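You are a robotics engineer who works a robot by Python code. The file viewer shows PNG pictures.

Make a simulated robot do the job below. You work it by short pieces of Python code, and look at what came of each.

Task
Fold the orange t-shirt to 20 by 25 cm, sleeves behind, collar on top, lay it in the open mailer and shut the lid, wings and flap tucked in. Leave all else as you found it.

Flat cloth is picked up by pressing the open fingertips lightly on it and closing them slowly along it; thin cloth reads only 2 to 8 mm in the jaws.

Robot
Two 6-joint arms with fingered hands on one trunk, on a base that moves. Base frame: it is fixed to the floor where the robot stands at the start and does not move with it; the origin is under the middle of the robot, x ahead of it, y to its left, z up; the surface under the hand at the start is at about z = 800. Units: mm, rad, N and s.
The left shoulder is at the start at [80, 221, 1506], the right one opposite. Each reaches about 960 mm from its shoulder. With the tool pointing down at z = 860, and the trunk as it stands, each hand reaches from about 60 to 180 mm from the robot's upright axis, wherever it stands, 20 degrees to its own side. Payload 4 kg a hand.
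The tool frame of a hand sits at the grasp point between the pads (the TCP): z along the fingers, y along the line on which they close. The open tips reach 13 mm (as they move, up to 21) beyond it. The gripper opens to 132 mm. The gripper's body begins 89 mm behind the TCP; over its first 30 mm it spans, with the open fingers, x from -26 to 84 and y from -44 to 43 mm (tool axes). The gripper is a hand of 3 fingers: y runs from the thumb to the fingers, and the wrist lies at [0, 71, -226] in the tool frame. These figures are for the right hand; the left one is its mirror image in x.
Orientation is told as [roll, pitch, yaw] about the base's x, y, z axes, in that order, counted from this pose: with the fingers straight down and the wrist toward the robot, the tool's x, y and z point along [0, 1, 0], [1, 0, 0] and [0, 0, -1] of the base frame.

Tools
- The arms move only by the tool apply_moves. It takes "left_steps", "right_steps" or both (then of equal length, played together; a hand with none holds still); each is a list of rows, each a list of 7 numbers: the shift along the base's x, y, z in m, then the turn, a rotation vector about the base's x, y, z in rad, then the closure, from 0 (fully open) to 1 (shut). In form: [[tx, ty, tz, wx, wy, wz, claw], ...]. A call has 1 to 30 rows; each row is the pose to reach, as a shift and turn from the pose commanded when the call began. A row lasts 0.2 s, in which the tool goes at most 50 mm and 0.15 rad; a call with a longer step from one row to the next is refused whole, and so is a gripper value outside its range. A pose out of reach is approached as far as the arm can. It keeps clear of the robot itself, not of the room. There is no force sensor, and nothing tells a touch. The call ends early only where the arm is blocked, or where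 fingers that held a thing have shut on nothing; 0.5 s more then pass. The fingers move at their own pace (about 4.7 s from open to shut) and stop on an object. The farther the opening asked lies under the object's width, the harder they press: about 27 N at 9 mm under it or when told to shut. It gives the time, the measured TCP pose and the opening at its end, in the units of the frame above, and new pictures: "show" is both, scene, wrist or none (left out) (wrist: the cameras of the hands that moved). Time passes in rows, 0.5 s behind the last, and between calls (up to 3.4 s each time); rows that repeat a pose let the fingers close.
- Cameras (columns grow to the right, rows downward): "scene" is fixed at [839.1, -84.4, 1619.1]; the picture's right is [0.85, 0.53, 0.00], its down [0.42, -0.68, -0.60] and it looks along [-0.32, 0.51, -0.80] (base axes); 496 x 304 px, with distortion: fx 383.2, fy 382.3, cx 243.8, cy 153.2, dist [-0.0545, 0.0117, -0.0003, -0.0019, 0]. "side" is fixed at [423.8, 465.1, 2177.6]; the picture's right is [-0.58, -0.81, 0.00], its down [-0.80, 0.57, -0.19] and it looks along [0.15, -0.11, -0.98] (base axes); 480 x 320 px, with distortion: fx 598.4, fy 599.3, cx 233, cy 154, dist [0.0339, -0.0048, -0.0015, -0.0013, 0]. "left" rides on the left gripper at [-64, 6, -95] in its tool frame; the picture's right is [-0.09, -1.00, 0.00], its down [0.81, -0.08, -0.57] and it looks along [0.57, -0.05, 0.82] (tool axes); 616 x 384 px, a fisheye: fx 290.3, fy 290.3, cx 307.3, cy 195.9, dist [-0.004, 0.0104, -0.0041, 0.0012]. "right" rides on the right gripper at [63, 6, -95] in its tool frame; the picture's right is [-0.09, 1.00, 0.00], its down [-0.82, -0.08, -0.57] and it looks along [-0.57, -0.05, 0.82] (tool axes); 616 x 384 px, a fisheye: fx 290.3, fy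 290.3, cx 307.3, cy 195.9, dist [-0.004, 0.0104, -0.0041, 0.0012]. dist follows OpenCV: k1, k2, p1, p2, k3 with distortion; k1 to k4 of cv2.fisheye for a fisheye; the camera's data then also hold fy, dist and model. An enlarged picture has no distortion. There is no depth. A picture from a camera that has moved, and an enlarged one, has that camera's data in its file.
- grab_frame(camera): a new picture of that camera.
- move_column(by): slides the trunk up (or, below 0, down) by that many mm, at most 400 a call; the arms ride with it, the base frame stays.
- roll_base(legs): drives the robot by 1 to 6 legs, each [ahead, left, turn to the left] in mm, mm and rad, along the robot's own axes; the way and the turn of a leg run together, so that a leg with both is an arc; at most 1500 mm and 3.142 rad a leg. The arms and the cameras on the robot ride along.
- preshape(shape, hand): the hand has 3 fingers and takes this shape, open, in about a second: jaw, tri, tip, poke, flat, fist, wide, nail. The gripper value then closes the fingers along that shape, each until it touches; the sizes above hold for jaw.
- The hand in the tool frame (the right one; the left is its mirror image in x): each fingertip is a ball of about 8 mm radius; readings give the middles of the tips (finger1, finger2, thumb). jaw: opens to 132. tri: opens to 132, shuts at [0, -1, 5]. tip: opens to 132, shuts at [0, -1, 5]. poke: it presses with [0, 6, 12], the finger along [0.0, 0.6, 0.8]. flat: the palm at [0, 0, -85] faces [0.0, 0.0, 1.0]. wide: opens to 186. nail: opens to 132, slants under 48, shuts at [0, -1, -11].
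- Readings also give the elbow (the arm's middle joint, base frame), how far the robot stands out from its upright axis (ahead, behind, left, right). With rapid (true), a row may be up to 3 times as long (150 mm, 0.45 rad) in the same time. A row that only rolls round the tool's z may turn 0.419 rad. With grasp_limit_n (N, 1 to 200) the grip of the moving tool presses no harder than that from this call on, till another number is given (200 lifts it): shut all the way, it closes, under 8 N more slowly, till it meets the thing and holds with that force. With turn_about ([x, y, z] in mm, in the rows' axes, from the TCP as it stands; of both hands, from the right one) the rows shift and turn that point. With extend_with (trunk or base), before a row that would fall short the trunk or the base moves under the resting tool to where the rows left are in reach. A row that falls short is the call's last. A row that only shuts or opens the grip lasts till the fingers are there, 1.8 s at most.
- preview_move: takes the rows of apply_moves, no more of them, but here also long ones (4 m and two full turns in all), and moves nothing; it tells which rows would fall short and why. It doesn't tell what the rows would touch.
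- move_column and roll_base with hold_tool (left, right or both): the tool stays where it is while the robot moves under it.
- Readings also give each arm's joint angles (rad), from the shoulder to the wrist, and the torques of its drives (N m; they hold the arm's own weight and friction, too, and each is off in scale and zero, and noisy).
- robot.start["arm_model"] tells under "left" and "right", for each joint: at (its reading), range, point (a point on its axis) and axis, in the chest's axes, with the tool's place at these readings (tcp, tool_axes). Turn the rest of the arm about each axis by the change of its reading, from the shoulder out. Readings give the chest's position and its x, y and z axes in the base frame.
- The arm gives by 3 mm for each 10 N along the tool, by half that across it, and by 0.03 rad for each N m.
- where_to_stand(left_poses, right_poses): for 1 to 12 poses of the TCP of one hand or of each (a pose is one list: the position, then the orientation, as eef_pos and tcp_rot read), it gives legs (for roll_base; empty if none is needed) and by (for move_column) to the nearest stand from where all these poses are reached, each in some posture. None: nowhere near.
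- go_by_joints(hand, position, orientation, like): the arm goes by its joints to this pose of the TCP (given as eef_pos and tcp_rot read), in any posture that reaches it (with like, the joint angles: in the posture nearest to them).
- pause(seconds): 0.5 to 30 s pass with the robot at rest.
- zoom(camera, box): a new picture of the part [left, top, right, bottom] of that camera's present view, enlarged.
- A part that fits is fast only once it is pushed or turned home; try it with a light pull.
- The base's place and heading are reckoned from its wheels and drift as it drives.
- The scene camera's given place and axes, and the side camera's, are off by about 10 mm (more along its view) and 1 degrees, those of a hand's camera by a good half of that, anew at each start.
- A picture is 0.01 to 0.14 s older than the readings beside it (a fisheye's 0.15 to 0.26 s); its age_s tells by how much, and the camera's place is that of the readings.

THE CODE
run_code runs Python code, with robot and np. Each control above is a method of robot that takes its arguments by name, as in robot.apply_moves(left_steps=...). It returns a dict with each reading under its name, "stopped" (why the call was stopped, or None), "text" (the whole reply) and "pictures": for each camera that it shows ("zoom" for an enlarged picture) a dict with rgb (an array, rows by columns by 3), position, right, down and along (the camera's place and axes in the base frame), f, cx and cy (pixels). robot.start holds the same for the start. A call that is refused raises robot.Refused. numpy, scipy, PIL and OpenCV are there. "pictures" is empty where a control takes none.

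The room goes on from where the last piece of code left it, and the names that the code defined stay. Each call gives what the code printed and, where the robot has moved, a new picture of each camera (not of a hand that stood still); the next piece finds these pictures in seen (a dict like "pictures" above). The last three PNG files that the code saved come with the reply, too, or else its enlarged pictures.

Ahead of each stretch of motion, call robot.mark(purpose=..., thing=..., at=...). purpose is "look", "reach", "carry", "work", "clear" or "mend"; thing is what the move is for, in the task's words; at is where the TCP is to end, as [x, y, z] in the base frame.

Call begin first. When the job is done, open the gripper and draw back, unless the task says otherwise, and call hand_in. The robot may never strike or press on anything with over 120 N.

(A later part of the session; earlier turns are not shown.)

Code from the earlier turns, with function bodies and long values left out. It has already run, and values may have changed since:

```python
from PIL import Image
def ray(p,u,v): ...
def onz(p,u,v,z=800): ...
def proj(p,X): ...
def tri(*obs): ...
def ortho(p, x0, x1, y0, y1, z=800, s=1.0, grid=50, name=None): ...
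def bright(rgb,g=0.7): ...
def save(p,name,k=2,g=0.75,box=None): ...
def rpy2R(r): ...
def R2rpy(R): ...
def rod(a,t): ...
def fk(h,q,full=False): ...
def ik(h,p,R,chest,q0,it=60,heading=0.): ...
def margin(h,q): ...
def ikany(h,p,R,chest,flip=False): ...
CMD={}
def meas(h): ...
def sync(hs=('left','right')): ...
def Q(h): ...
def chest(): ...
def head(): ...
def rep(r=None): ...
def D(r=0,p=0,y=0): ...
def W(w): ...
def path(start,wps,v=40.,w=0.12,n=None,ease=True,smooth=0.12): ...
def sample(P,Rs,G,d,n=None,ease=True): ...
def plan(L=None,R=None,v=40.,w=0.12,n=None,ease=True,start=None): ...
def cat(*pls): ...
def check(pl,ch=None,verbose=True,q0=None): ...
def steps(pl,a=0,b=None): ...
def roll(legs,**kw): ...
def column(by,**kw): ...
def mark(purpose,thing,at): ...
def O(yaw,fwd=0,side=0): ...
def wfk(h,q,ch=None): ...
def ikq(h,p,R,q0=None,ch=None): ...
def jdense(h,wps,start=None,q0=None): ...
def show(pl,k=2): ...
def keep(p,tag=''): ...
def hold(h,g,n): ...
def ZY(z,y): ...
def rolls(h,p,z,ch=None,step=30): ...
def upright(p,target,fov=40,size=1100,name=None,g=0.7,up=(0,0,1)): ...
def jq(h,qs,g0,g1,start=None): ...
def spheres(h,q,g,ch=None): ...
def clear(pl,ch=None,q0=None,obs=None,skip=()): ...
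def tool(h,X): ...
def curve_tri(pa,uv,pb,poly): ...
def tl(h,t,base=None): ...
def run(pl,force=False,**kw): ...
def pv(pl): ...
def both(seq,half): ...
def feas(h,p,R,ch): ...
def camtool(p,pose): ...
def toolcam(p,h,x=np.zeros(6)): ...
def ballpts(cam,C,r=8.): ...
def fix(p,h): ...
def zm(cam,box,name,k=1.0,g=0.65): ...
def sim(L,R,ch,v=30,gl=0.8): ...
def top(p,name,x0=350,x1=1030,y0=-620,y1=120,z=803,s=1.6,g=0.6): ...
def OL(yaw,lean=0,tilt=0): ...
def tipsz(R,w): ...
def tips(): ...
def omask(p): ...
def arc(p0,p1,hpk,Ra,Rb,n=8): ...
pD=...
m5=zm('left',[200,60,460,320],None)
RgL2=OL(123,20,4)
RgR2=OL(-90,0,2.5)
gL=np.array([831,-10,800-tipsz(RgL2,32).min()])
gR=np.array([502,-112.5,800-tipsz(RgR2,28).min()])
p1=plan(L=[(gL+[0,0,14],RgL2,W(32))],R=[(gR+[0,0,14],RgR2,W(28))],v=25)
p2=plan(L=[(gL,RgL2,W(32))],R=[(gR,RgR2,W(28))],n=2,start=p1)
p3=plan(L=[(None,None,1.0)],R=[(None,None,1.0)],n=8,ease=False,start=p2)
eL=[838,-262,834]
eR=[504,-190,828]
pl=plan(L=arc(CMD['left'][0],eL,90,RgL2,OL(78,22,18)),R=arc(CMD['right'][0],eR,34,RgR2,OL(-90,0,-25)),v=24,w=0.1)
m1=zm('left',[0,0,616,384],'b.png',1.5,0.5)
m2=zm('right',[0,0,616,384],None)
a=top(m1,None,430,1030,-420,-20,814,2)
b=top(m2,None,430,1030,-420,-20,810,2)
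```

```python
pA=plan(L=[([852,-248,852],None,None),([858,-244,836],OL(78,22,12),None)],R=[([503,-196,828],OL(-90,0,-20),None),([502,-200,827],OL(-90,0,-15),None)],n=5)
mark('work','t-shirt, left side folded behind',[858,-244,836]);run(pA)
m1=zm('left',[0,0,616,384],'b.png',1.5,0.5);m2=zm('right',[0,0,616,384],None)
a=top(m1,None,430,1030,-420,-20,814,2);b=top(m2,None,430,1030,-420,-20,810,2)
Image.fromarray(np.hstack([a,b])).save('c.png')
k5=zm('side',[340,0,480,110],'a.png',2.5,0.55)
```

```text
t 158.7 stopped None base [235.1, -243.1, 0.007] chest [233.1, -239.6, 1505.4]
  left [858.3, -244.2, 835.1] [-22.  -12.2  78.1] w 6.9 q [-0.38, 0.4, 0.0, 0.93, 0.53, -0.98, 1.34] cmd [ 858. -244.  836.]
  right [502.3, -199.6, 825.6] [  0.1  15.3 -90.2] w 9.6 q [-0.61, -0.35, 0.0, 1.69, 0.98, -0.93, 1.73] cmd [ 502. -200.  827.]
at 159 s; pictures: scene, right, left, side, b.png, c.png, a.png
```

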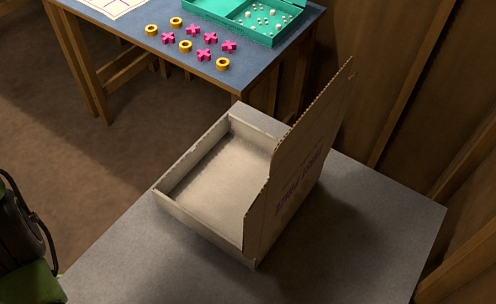

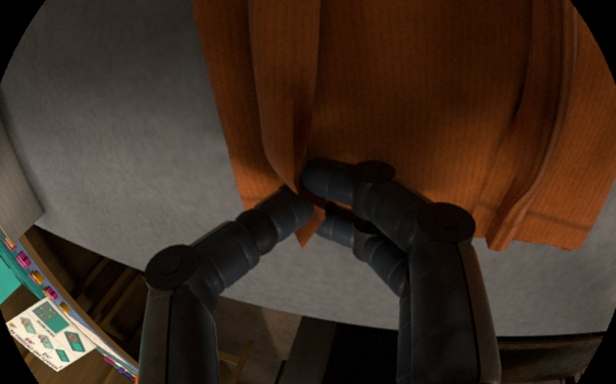

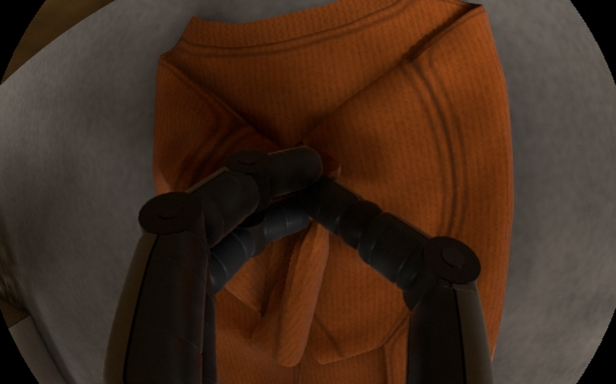

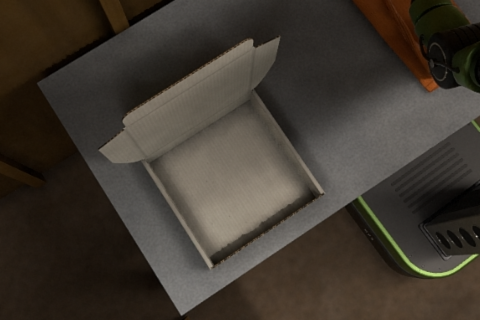

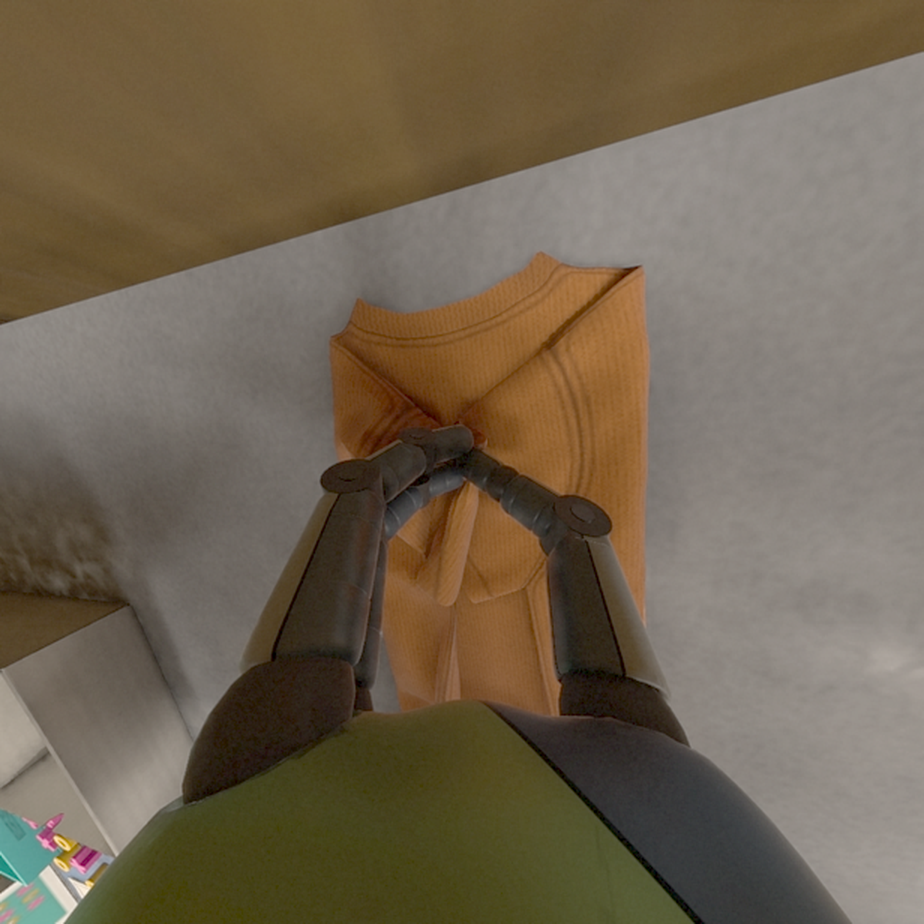

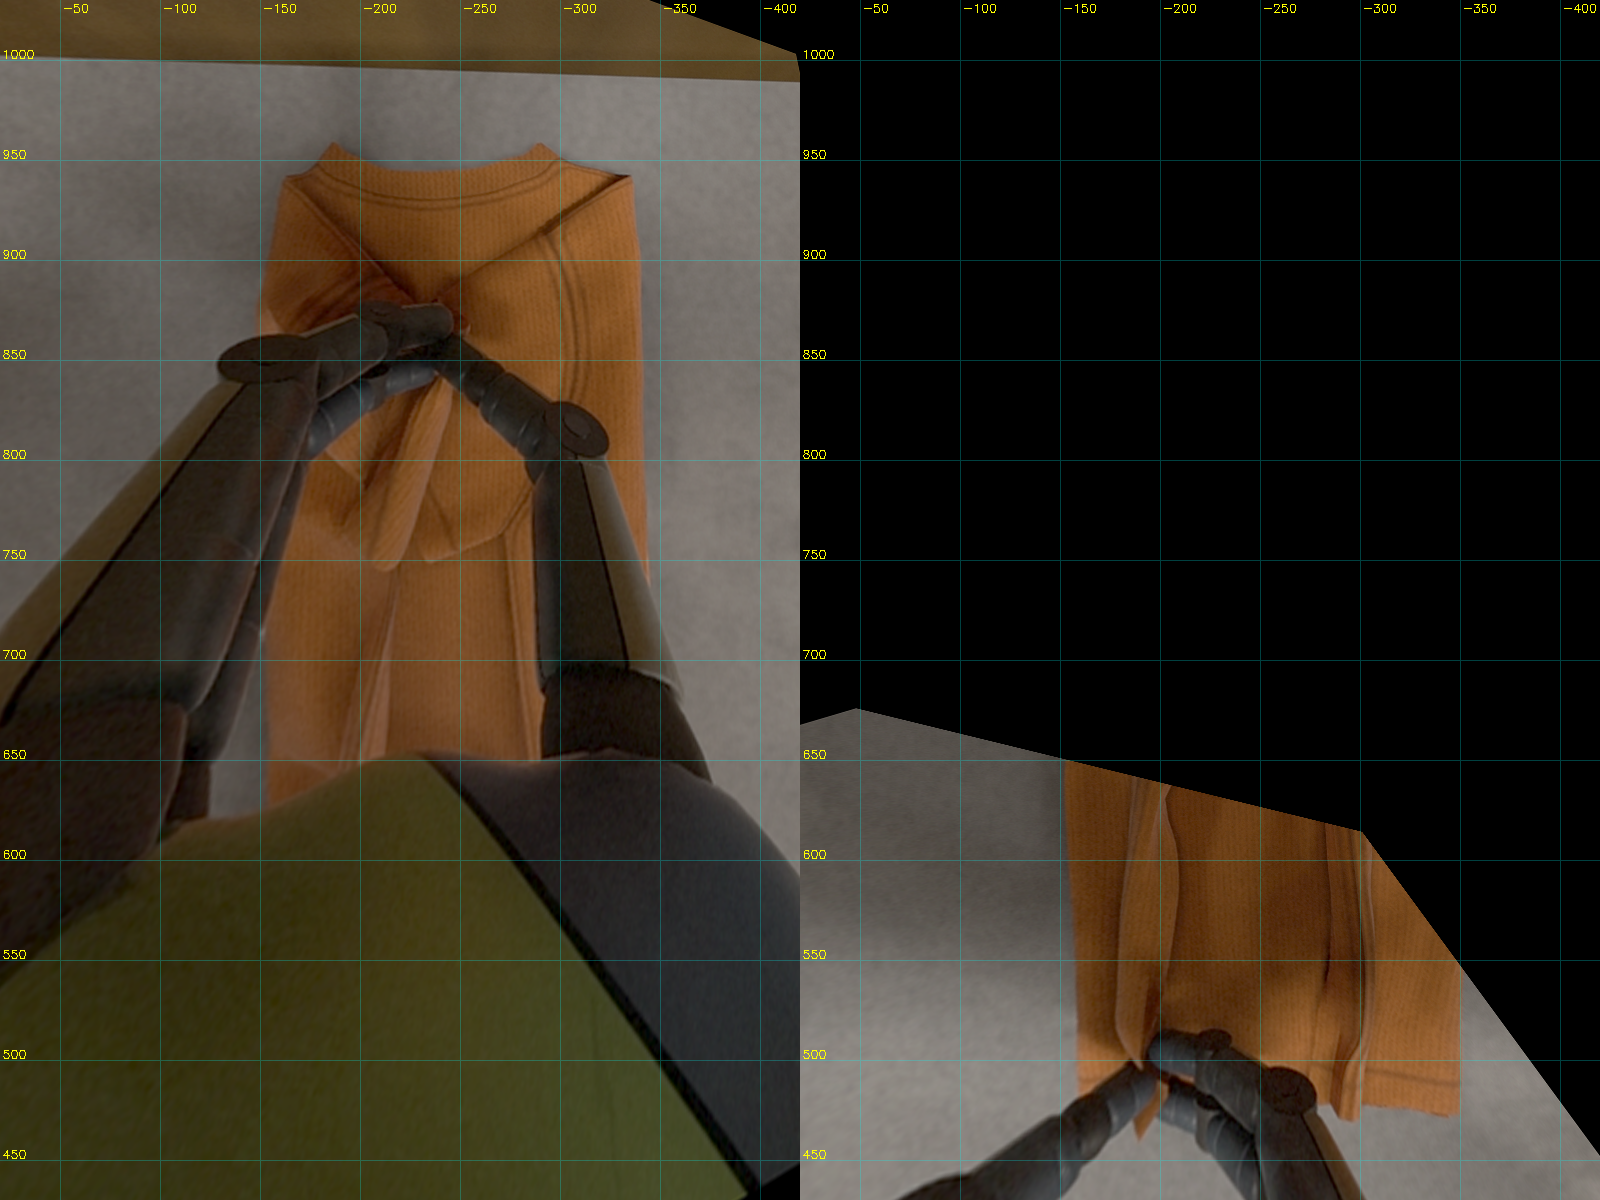

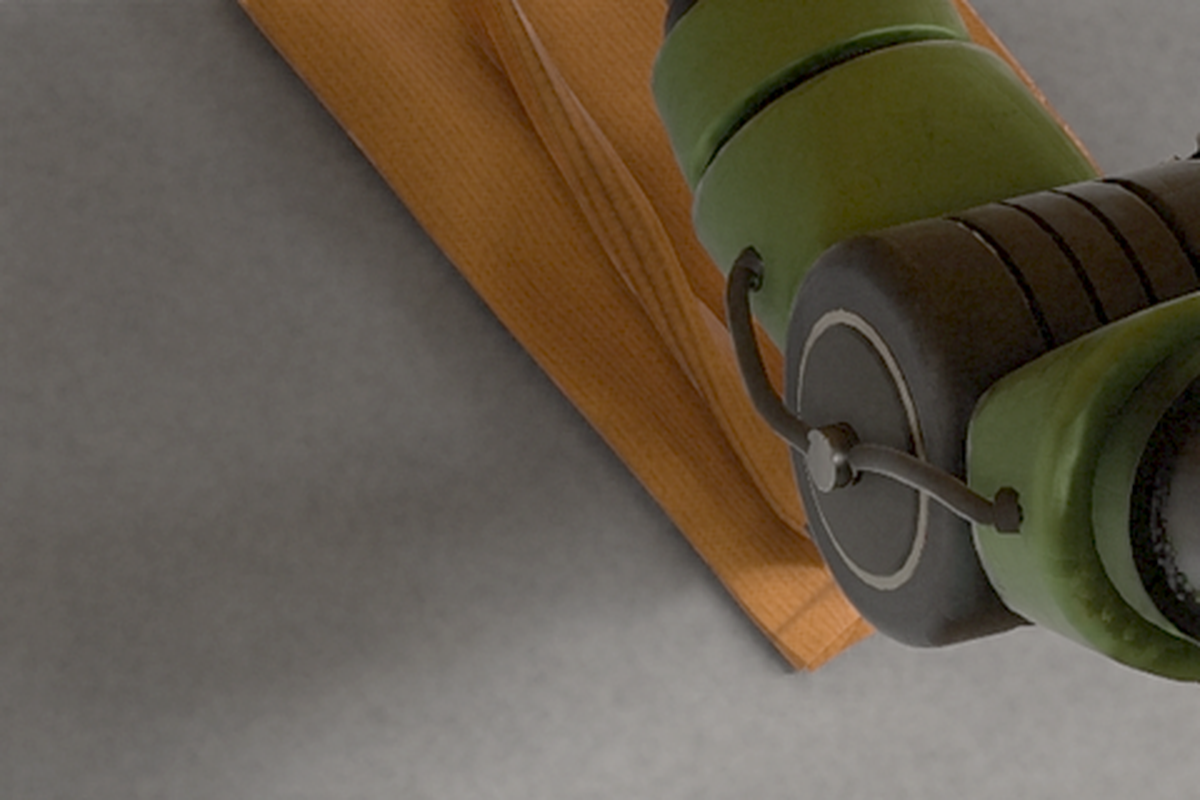

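```python
for ch in ([233,-240,1505],[233,-240,1445],[233,-240,1410],[280,-240,1470]):
    print('CH',ch)
    for y0,ln in ((55,22),(65,22)):
        sim([([924,-176,816],OL(y0,ln,4),None),([850,-176,950],O(y0-5,35,-10),None),([694,-180,1000],O(40,45,-12),None),([540,-184,940],O(30,45,-15),None),([462,-187,845],O(25,40,-15),None)],
            [([924,-322,816],OL(-y0,ln,4),None),([850,-322,950],O(-y0+5,35,10),None),([694,-326,1000],O(-40,45,12),None),([540,-330,940],O(-30,45,15),None),([462,-333,845],O(-25,40,15),None)],ch,gl=0.95)
```

```text
CH [233, -240, 1505]
start infeasible {'left': None, 'right': None}
start infeasible {'left': None, 'right': None}
CH [233, -240, 1445]
  q0 {'left': [-0.11, 0.73, 0.46, 0.75, -1.32, 0.67], 'right': [-0.07, 0.69, 0.54, 0.73, -1.37, 0.68]}
left 23 rows bad [] min margin 0.22 (16, 2) max dq 0.25 q [-0.97, -0.75, 2.13, 0.33, -0.93, 1.17]
right 23 rows bad [] min margin 0.19 (16, 2) max dq 0.23 q [-0.68, -0.83, 2.16, 0.46, -0.98, 0.84]
clear {('left', 'wall'): (65, 0, 'cam'), ('right', 'wall'): (65, 0, 'cam')} arms (47, 22, 'cam', 'cam')
  q0 {'left': [-0.13, 0.62, 0.66, 0.75, -1.26, 0.87], 'right': [-0.09, 0.6, 0.7, 0.74, -1.3, 0.87]}
left 23 rows bad [] min margin 0.22 (16, 2) max dq 0.20 q [-0.97, -0.75, 2.13, 0.33, -0.93, 1.17]
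right 23 rows bad [] min margin 0.19 (16, 2) max dq 0.20 q [-0.68, -0.83, 2.16, 0.46, -0.98, 0.84]
clear {('left', 'wall'): (63, 0, 'cam'), ('right', 'wall'): (63, 0, 'cam')} arms (47, 22, 'cam', 'cam')
CH [233, -240, 1410]
  q0 {'left': [-0.11, 0.63, 0.74, 0.72, -1.46, 0.8], 'right': [-0.07, 0.61, 0.78, 0.72, -1.49, 0.79]}
left 23 rows bad [] min margin 0.12 (16, 2) max dq 0.20 q [-0.97, -0.78, 2.25, 0.31, -1.01, 1.2]
right 23 rows bad [] min margin 0.10 (16, 2) max dq 0.20 q [-0.68, -0.86, 2.27, 0.43, -1.05, 0.88]
clear {('left', 'wall'): (65, 0, 'cam'), ('right', 'wall'): (65, 0, 'cam')} arms (47, 22, 'cam', 'cam')
  q0 {'left': [-0.13, 0.57, 0.86, 0.73, -1.37, 0.98], 'right': [-0.09, 0.55, 0.9, 0.72, -1.4, 0.97]}
left 23 rows bad [] min margin 0.12 (16, 2) max dq 0.18 q [-0.97, -0.78, 2.25, 0.31, -1.01, 1.2]
right 23 rows bad [] min margin 0.10 (16, 2) max dq 0.18 q [-0.68, -0.86, 2.27, 0.43, -1.05, 0.88]
clear {('left', 'wall'): (63, 0, 'cam'), ('right', 'wall'): (63, 0, 'cam')} arms (47, 22, 'cam', 'cam')
CH [280, -240, 1470]
  q0 {'left': [-0.12, 0.51, 0.77, 0.73, -1.38, 0.74], 'right': [-0.08, 0.49, 0.8, 0.72, -1.41, 0.73]}
left 23 rows bad [] min margin 0.24 (15, 2) max dq 0.20 q [-1.46, -0.77, 2.06, 0.03, -0.75, 1.78]
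right 23 rows bad [] min margin 0.21 (15, 2) max dq 0.24 q [-1.41, -0.87, 2.08, 0.06, -0.68, 1.72]
clear {('left', 'wall'): (65, 0, 'cam'), ('right', 'wall'): (65, 0, 'cam')} arms (47, 22, 'cam', 'cam')
  q0 {'left': [-0.14, 0.45, 0.87, 0.75, -1.29, 0.91], 'right': [-0.1, 0.43, 0.9, 0.74, -1.32, 0.9]}
left 23 rows bad [] min margin 0.24 (15, 2) max dq 0.18 q [-1.46, -0.77, 2.06, 0.03, -0.75, 1.78]
right 23 rows bad [] min margin 0.21 (15, 2) max dq 0.24 q [-1.41, -0.87, 2.08, 0.06, -0.68, 1.72]
clear {('left', 'wall'): (63, 0, 'cam'), ('right', 'wall'): (63, 0, 'cam')} arms (47, 22, 'cam', 'cam')
at 159 s; pictures: none, as the robot has not moved
```

```python
pB=plan(L=[([853,-260,837],OL(78,22,4),W(26))],R=[([502,-215,829],OL(-90,0,0),W(26))],n=5,ease=False)
pC=plan(L=[([838,-292,842],None,W(28)),([845,-285,895],None,W(30))],R=[([502,-248,831],None,W(28)),([510,-275,885],None,W(30))],v=22,ease=False,start=pB)
RcL=OL(58,22,4);RcR=OL(-58,22,4)
pD=plan(L=[([870,-200,960],OL(70,24,4),None),([900,-170,985],OL(62,24,4),None),([910,-170,985],RcL,W(32))],
        R=[([660,-370,960],OL(-80,15),None),([830,-360,985],OL(-65,24,4),None),([910,-330,985],RcR,W(32))],v=40,start=pC)
pl=cat(pB,pC,pD);check(pl);clear(pl)
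mark('reach','shoulder corners of the t-shirt',[910,-330,985]);run(pl)
m1=zm('left',[0,0,616,384],'b.png',1.5,0.5);m2=zm('right',[0,0,616,384],'a.png',1.5,0.5)
a=top(m1,None,430,1030,-420,-70,812,2);b=top(m2,None,430,1030,-420,-70,812,2);k5=zm('side',[340,0,480,110],None);c=top(k5,None,430,1030,-420,-70,812,2)
Image.fromarray(np.hstack([a,b,c])).save('c.png')
```

```text
left 24 rows bad [] min margin 0.35 (23, 4) max dq 0.07 q [-0.11, 0.52, 1.16, 0.72, -1.66, 1.04]
right 24 rows bad [] min margin 0.30 (20, 4) max dq 0.16 q [-0.06, 0.5, 1.19, 0.72, -1.69, 1.02]
clear {('left', 'table'): (21, 0, 'tip'), ('left', 'wall'): (72, 23, 'cam'), ('right', 'table'): (12, 0, 'tip'), ('right', 'wall'): (72, 23, 'cam')} arms (67, 23, 'fing', 'fing')
t 164.2 stopped None base [235.1, -243.1, 0.007] chest [235.1, -239.2, 1505.4]
  left [910.7, -170.3, 984.3] [-22.2  -3.6  58.1] w 30.0 q [-0.11, 0.5, 0.0, 1.19, 0.73, -1.66, 1.04] cmd [ 910. -170.  985.]
  right [909.7, -330.1, 983.4] [ 21.8  -3.8 -57.9] w 31.0 q [-0.06, 0.49, 0.0, 1.2, 0.72, -1.7, 1.02] cmd [ 910. -330.  985.]
at 164 s; pictures: scene, right, left, side, b.png, a.png
```

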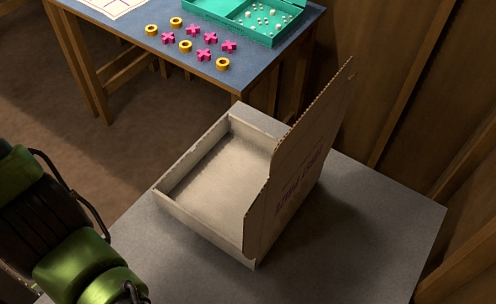

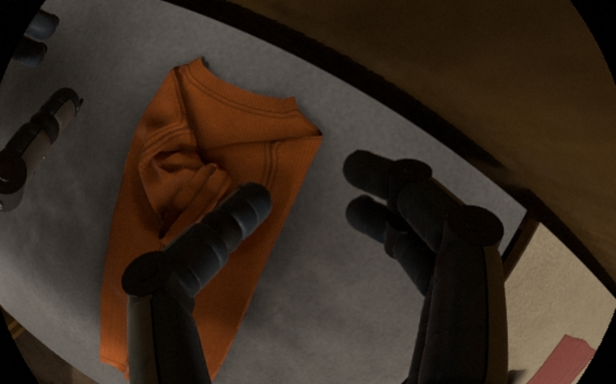

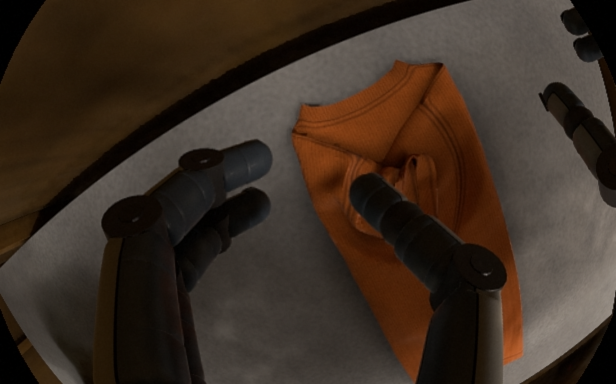

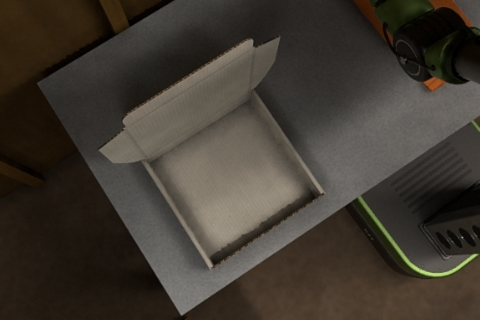

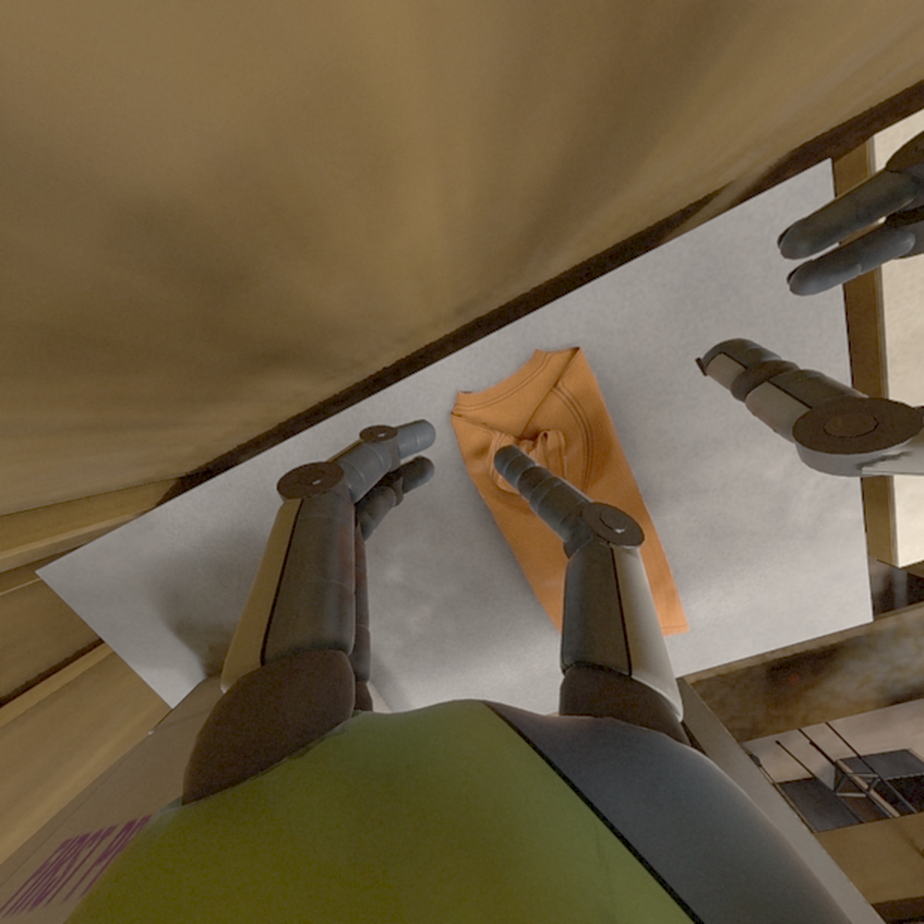

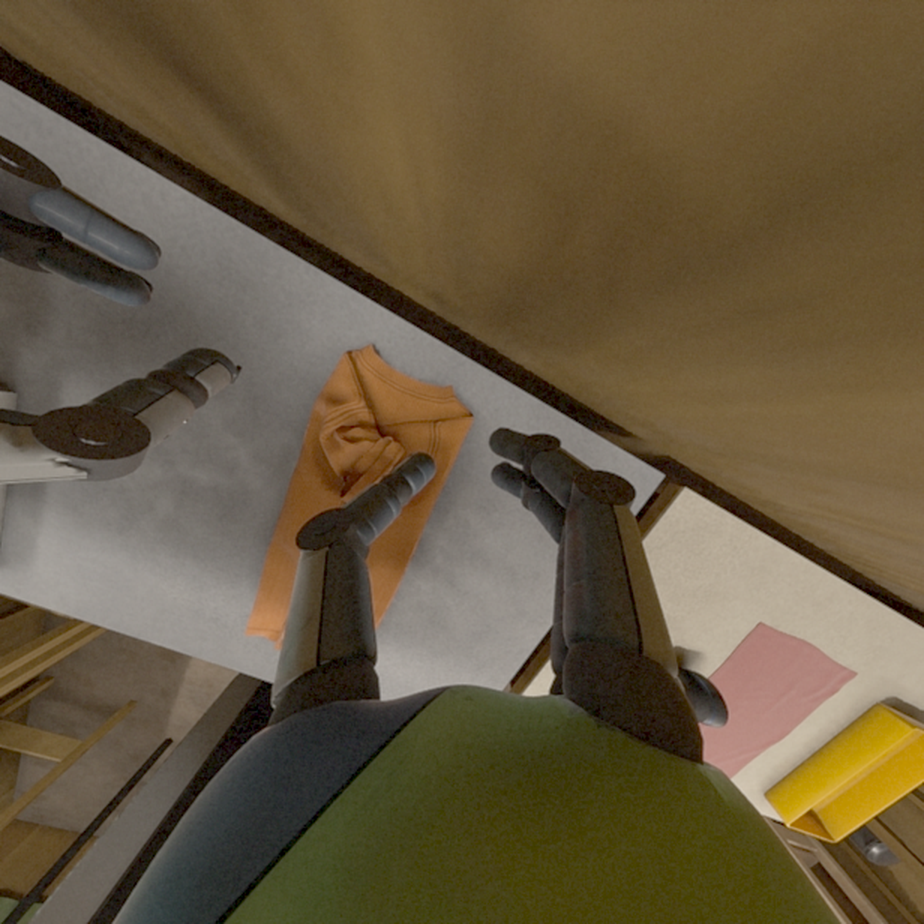

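```python
m3=zm('right',[120,40,330,270],'a.png',2,0.5);m4=zm('left',[280,45,520,270],'b.png',2,0.5)
a=top(m1,None,430,1030,-420,-70,812,2);b=top(m2,None,430,1030,-420,-70,812,2)
Image.fromarray(np.hstack([a,b])).save('c.png')
```

```text
at 164 s; pictures: a.png, b.png, c.png
```

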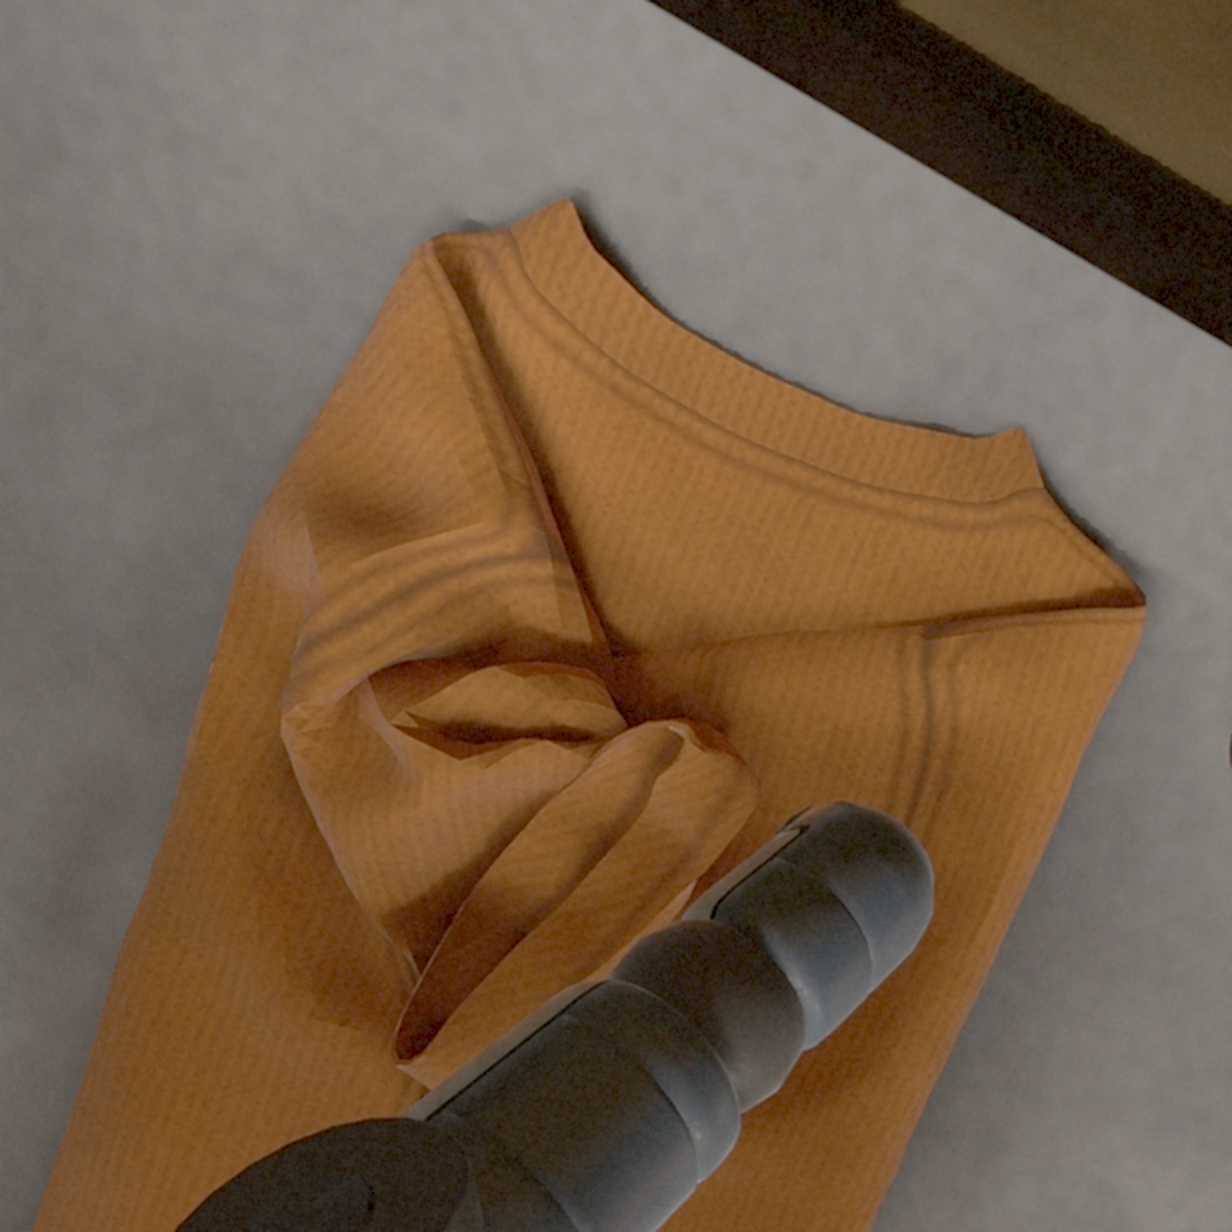

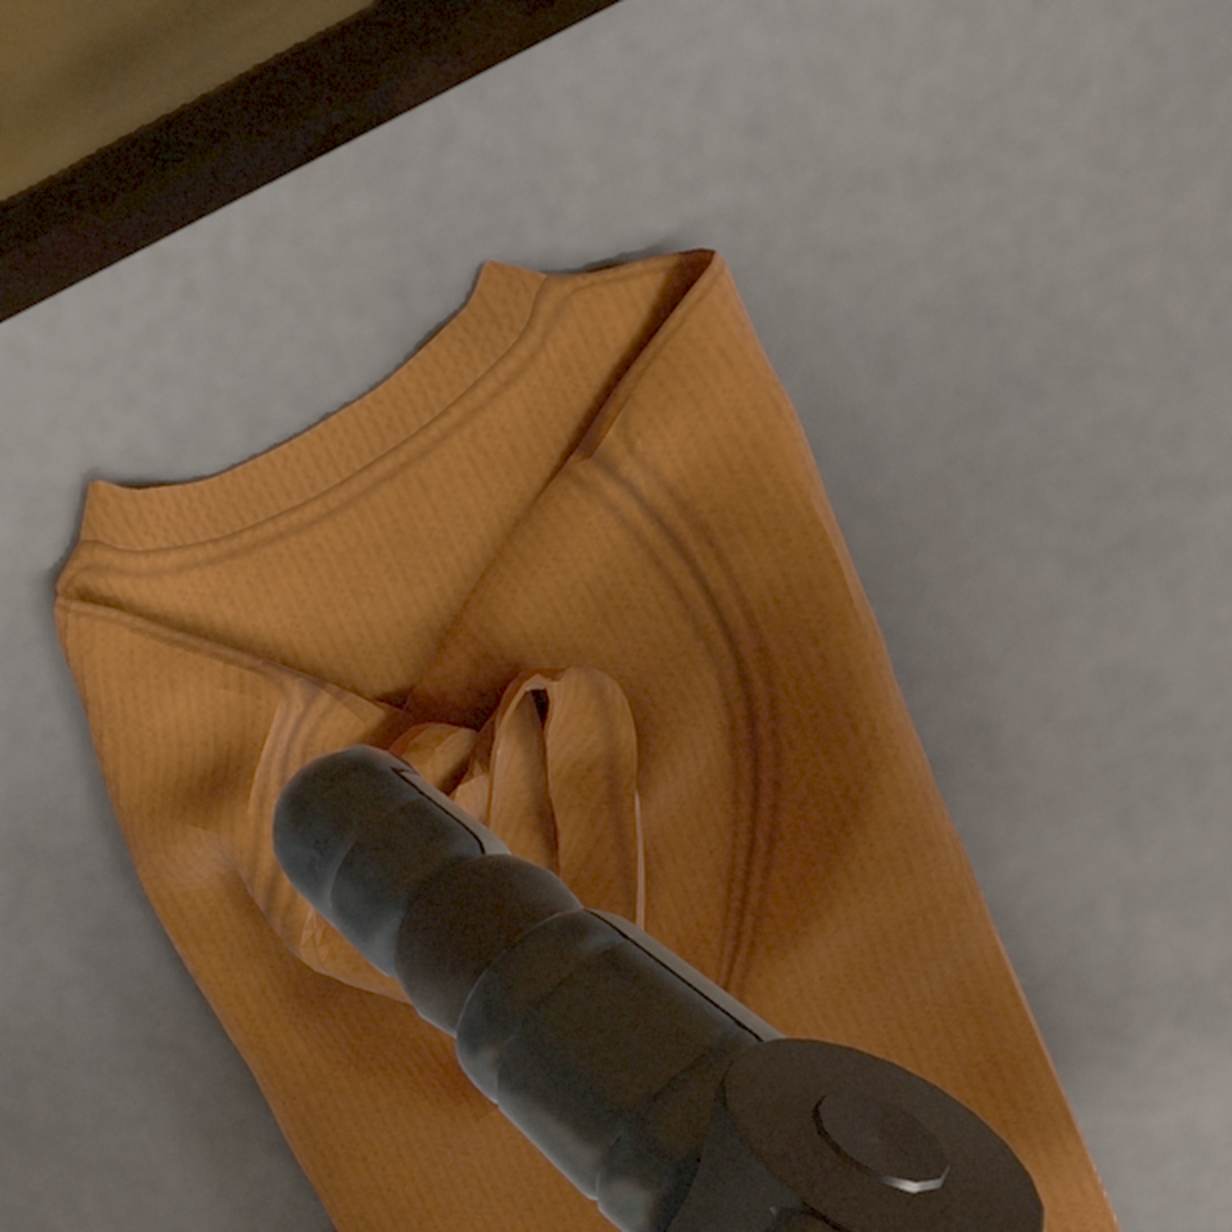

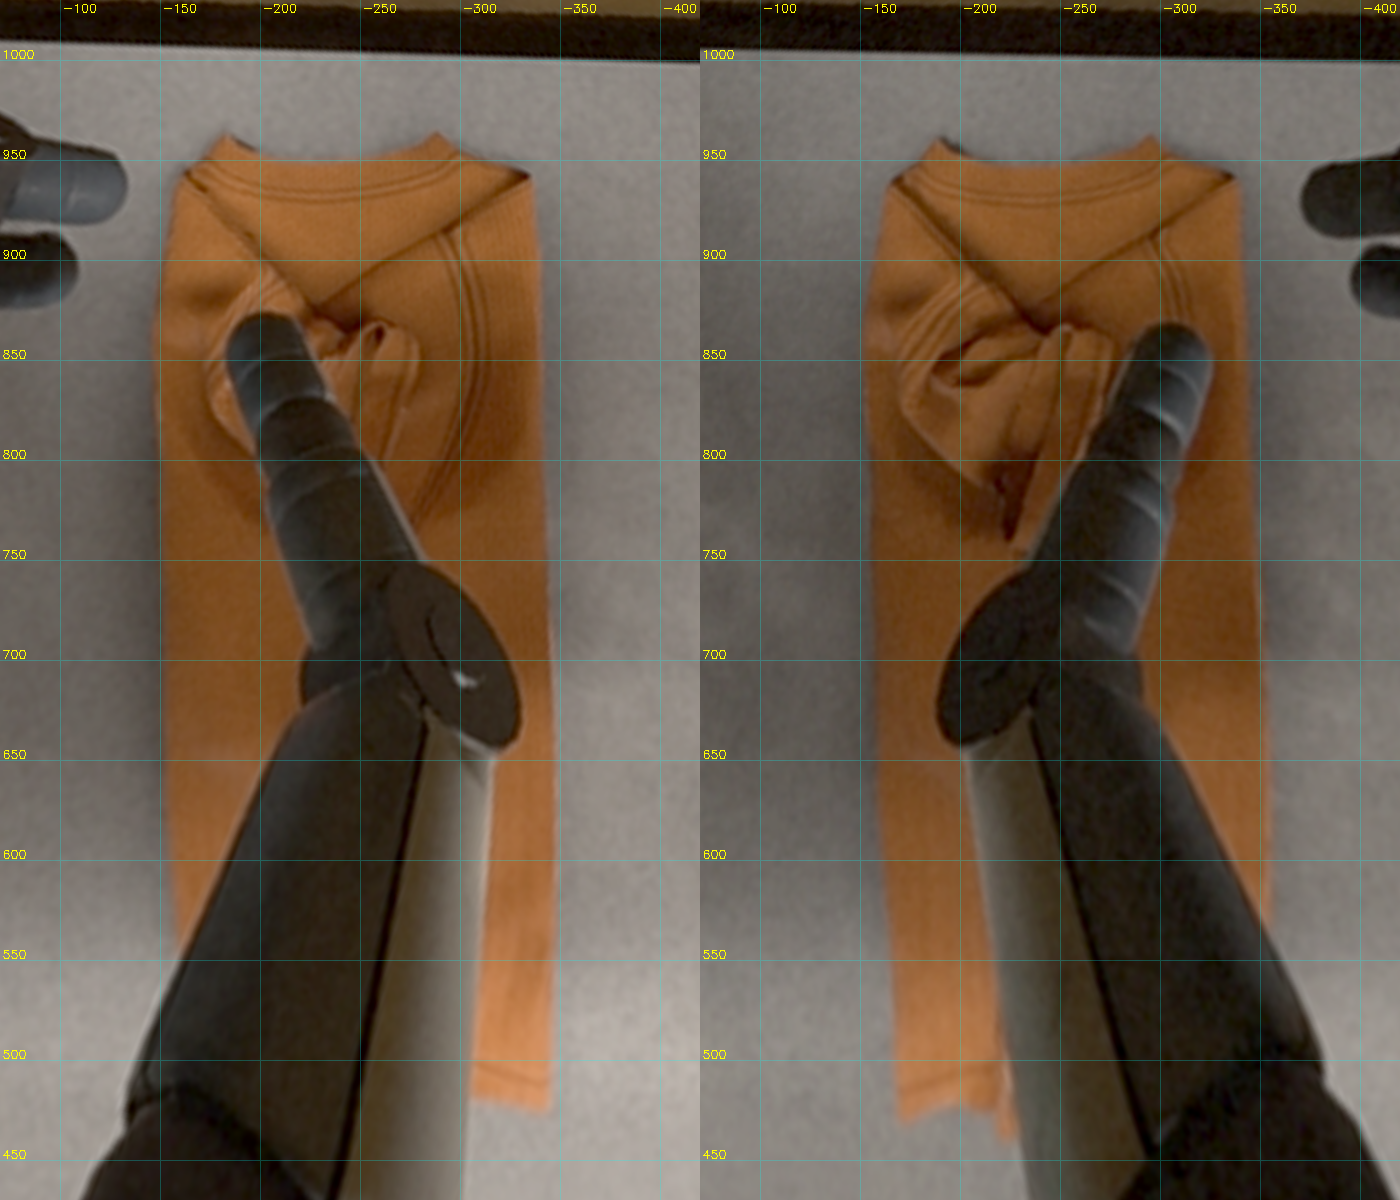

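```python
for nm,a,b in [('neckL',(568,199),(94,481)),('neckR',(1020,429),(486,260)),('cornerL',(432,240),(57,600)),('cornerR',(1144,600),(716,251)),('cross',(612,655),(404,707)),('cuff top',(682,738),(541,690)),('cuff hook',(757,790),(632,710)),('pleat',(283,715),(302,960)),('seamR',(930,635),(583,460)),('seam L',(545,565),(300,682))]:
    print(nm,tri((m3,a[0]/2,a[1]/2),(m4,b[0]/2,b[1]/2)))
print(onz(m3,400/2,1062/2,835),onz(m3,560/2,900/2,835),onz(m3,620/2,960/2,832),onz(m3,480/2,870/2,835))
```

```text
neckL (array([ 962.5, -182.4,  798.2]), [1.1, 1.1])
neckR (array([ 965.4, -293.9,  794.8]), [0.9, 0.9])
cornerL (array([ 940.2, -159.8,  800.2]), [0.8, 0.8])
cornerR (array([ 942. , -337.9,  808.1]), [0.3, 0.3])
cross (array([ 873.2, -230.1,  800.5]), [0.7, 0.7])
cuff top (array([ 867.4, -257.7,  824.5]), [0.1, 0.1])
cuff hook (array([ 857.7, -276.5,  821.5]), [5.3, 5.3])
pleat (array([ 830.6, -176.4,  822.7]), [1.1, 1.1])
seamR (array([ 911.3, -296. ,  799.2]), [0.1, 0.1])
seam L (array([ 888.8, -208.3,  801.2]), [3.8, 3.8])
[ 772.4 -231.9  835. ] [ 824.3 -250.   835. ] [ 815.9 -266.6  832. ] [ 822.9 -231.8  835. ]
at 164 s; pictures: none, as the robot has not moved
```

```python
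mark('reach','shoulder corners of the t-shirt',[910,-330,925]);column(-60)
Rs_=OL(-104,22,0)
p1=plan(L=[([905,-135,925],None,None)],R=[([860,-285,890],OL(-90,22,0),W(38)),([833,-257,860],Rs_,W(38)),([833,-257,833],Rs_,W(38))],v=25)
check(p1);clear(p1)
mark('mend','rumpled left sleeve',[833,-257,833]);run(p1);tips()
m2=zm('right',[150,40,470,340],'a.png',2,0.5);m1=zm('left',[300,0,616,300],'b.png',1.5,0.5)
```

```text
t 165.5 stopped None base [235.2, -243.1, 0.007] chest [235.4, -239.2, 1445.0]
  left [910.7, -169.7, 924.5] [-22.1  -3.6  58.1] w 30.0 q [-0.11, 0.5, 0.0, 1.19, 0.73, -1.66, 1.05] cmd [ 910.7 -169.7  924.5]
  right [910.3, -329.7, 924.4] [ 21.8  -3.8 -57.9] w 31.0 q [-0.06, 0.5, 0.0, 1.21, 0.72, -1.7, 1.02] cmd [ 910.3 -329.7  924.4]
left 10 rows bad [] min margin 0.30 (9, 4) max dq 0.02 q [-0.05, 0.48, 1.21, 0.73, -1.71, 1.0]
right 10 rows bad [] min margin 0.34 (0, 4) max dq 0.16 q [-0.35, 0.18, 1.37, 0.48, -0.92, 1.86]
clear {('left', 'table'): (109, 1, 'tip'), ('left', 'lid'): (101, 9, 'fore'), ('left', 'wall'): (71, 0, 'cam'), ('right', 'table'): (16, 9, 'tip'), ('right', 'wall'): (74, 0, 'cam')} arms (41, 6, 'fing', 'fing')
t 168.5 stopped None base [235.1, -243.1, 0.007] chest [234.5, -238.7, 1445.1]
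  left [904.7, -135.5, 924.8] [-22.2  -3.6  58.1] w 30.0 q [-0.05, 0.48, 0.0, 1.23, 0.73, -1.71, 1.01] cmd [ 905. -135.  925.]
  right [832.8, -256.9, 832.4] [  22.    -0.2 -104.2] w 36.6 q [-0.35, 0.18, 0.0, 1.38, 0.48, -0.92, 1.87] cmd [ 833. -257.  833.]
left [[-12.3, 24.3, 5.3], [12.1, 24.2, 6.2], [-0.3, -25.4, 5.8]] bottoms [918.1 908.  910. ] tau [0.08, 17.74, 1.29, 6.97, 0.57, 0.06, -0.04]
right [[12.1, 27.3, 5.3], [-12.1, 26.7, 4.7], [0.0, -28.2, 4.3]] bottoms [824.1 815.6 820.3] tau [0.02, 13.95, -0.34, 8.62, 0.19, 0.29, -0.06]
at 169 s; pictures: scene, right, left, side, a.png, b.png
```

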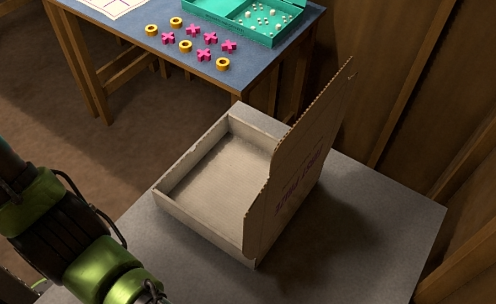

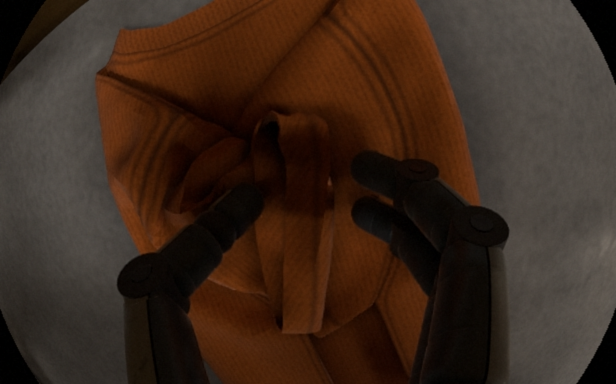

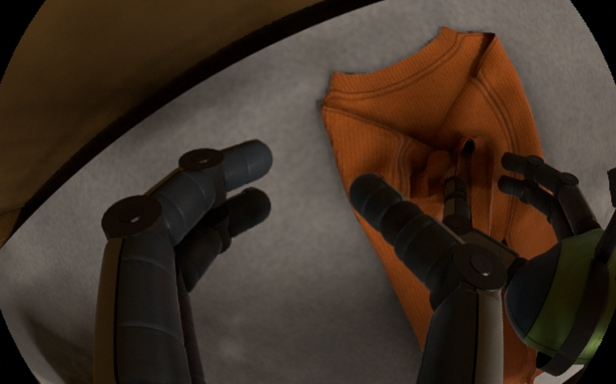

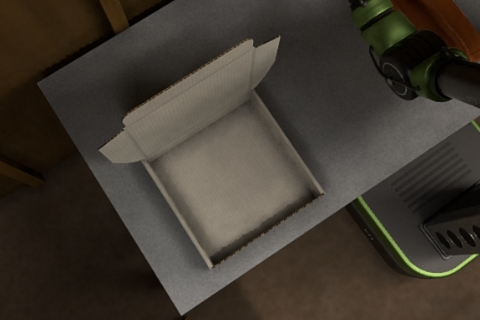

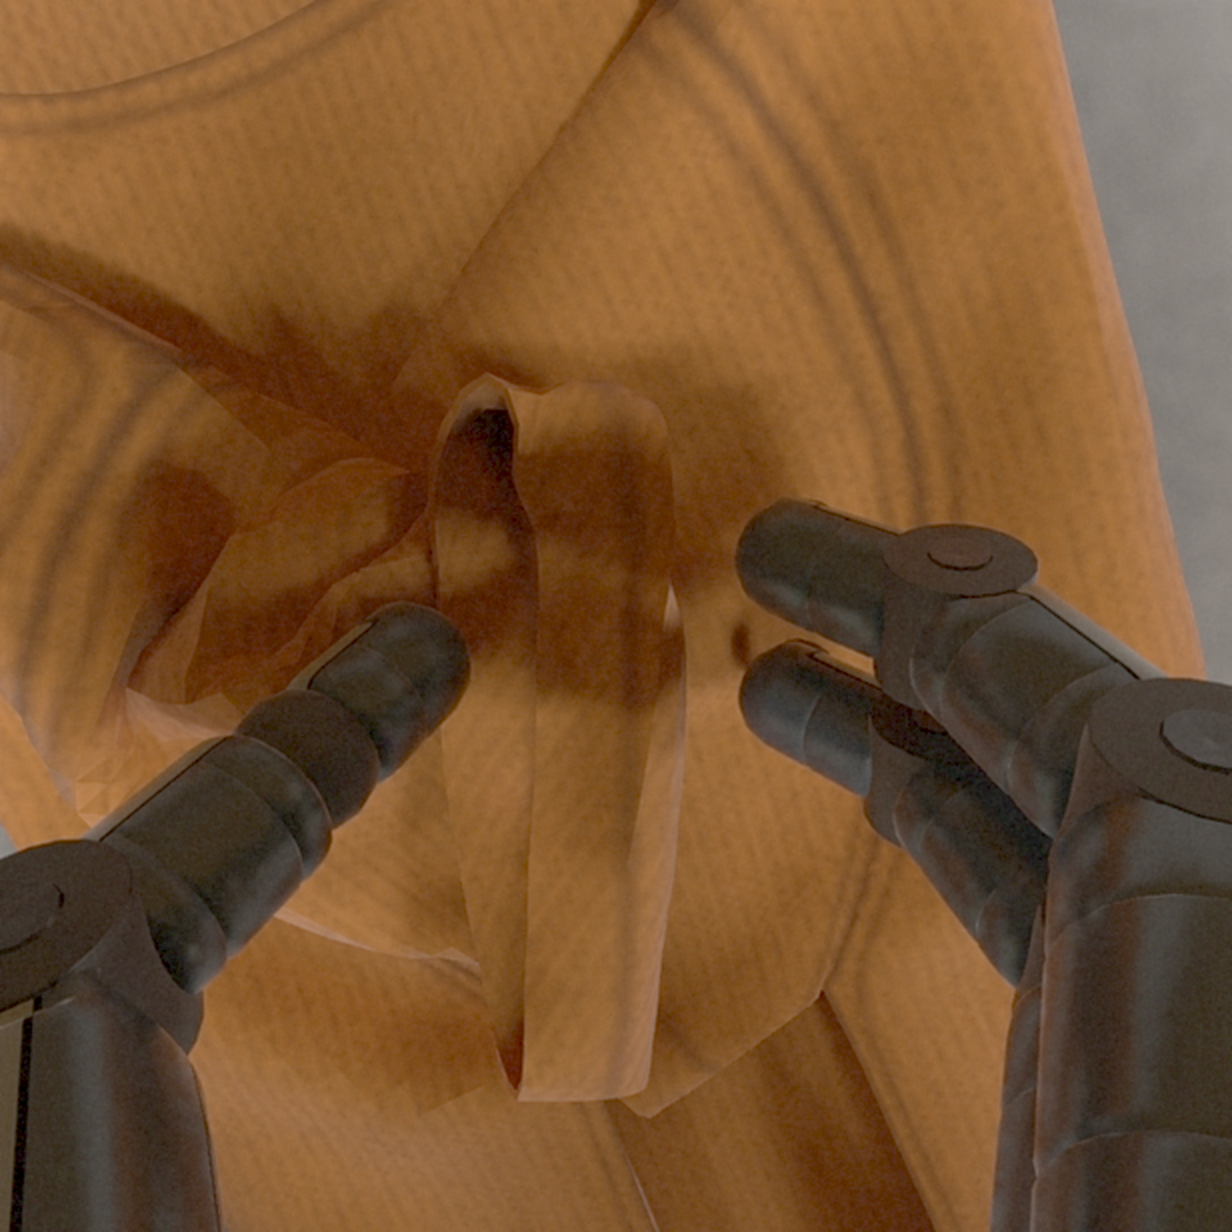

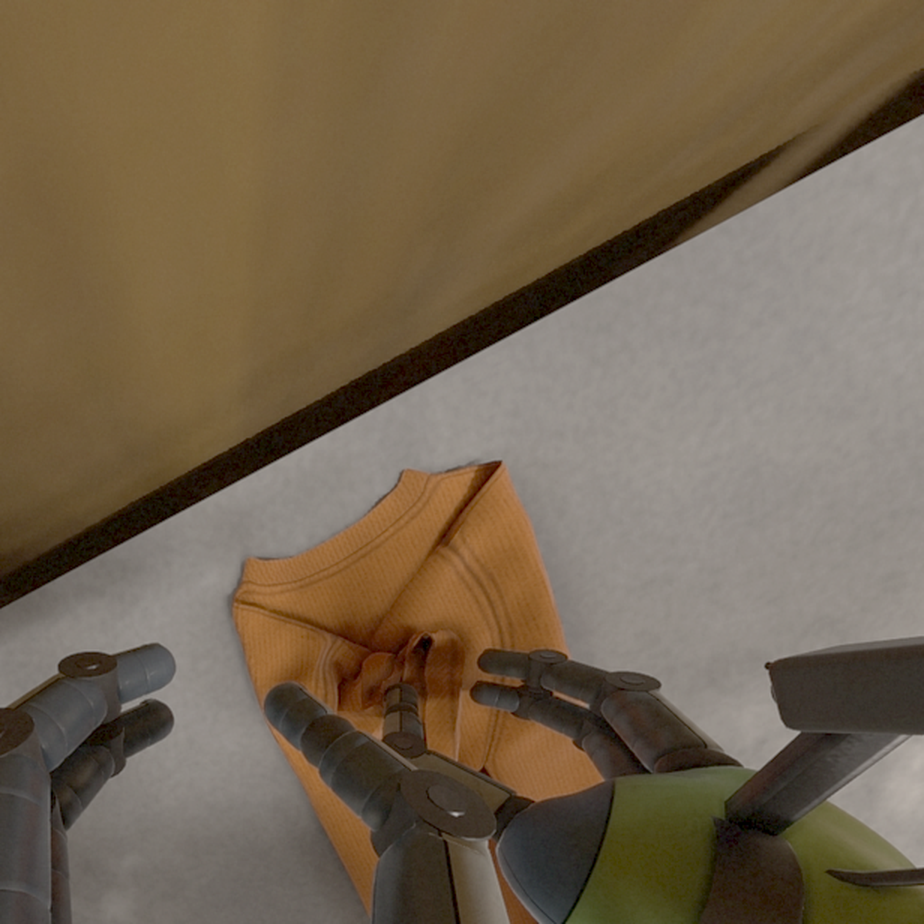

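```python
Rs2=OL(-104,22,16);th_=Rs2@np.array([0,-28.2,4.3])
p1=plan(R=[(np.array([842,-222,828])-th_,Rs2,None),(np.array([840,-226,821])-th_,Rs2,None),(np.array([826,-282,820])-th_,Rs2,None),(np.array([822,-300,835])-th_,Rs2,None)],v=12,w=0.1)
p2=plan(R=[([880,-335,900],OL(-70,22,4),W(32))],v=30,start=p1,ease=False)
pl=cat(p1,p2);check(pl);clear(pl)
mark('mend','rumpled left sleeve',p1['right'][-1][0]);run(pl)
m2=zm('right',[60,20,420,340],'a.png',2,0.5);m1=zm('left',[300,20,580,300],'b.png',1.8,0.5)
```

```text
right 19 rows bad [] min margin 0.46 (18, 4) max dq 0.14 q [-0.08, 0.35, 1.35, 0.7, -1.55, 1.2]
clear {('right', 'table'): (13, 9, 'tip'), ('right', 'wall'): (99, 18, 'cam')} arms (26, 3, 'fing', 'cam')
t 173.0 stopped None base [235.1, -243.1, 0.007] chest [235.2, -239.2, 1445.0]
  left [904.9, -135.8, 924.8] [-22.1  -3.6  58.1] w 30.0 q [-0.05, 0.48, 0.0, 1.23, 0.73, -1.72, 1.01] cmd [ 905. -135.  925.]
  right [880.7, -335.5, 900.3] [ 22.1  -4.2 -70.3] w 33.0 q [-0.08, 0.35, 0.0, 1.37, 0.7, -1.55, 1.2] cmd [ 880. -335.  900.]
at 173 s; pictures: scene, right, side, a.png, b.png
```

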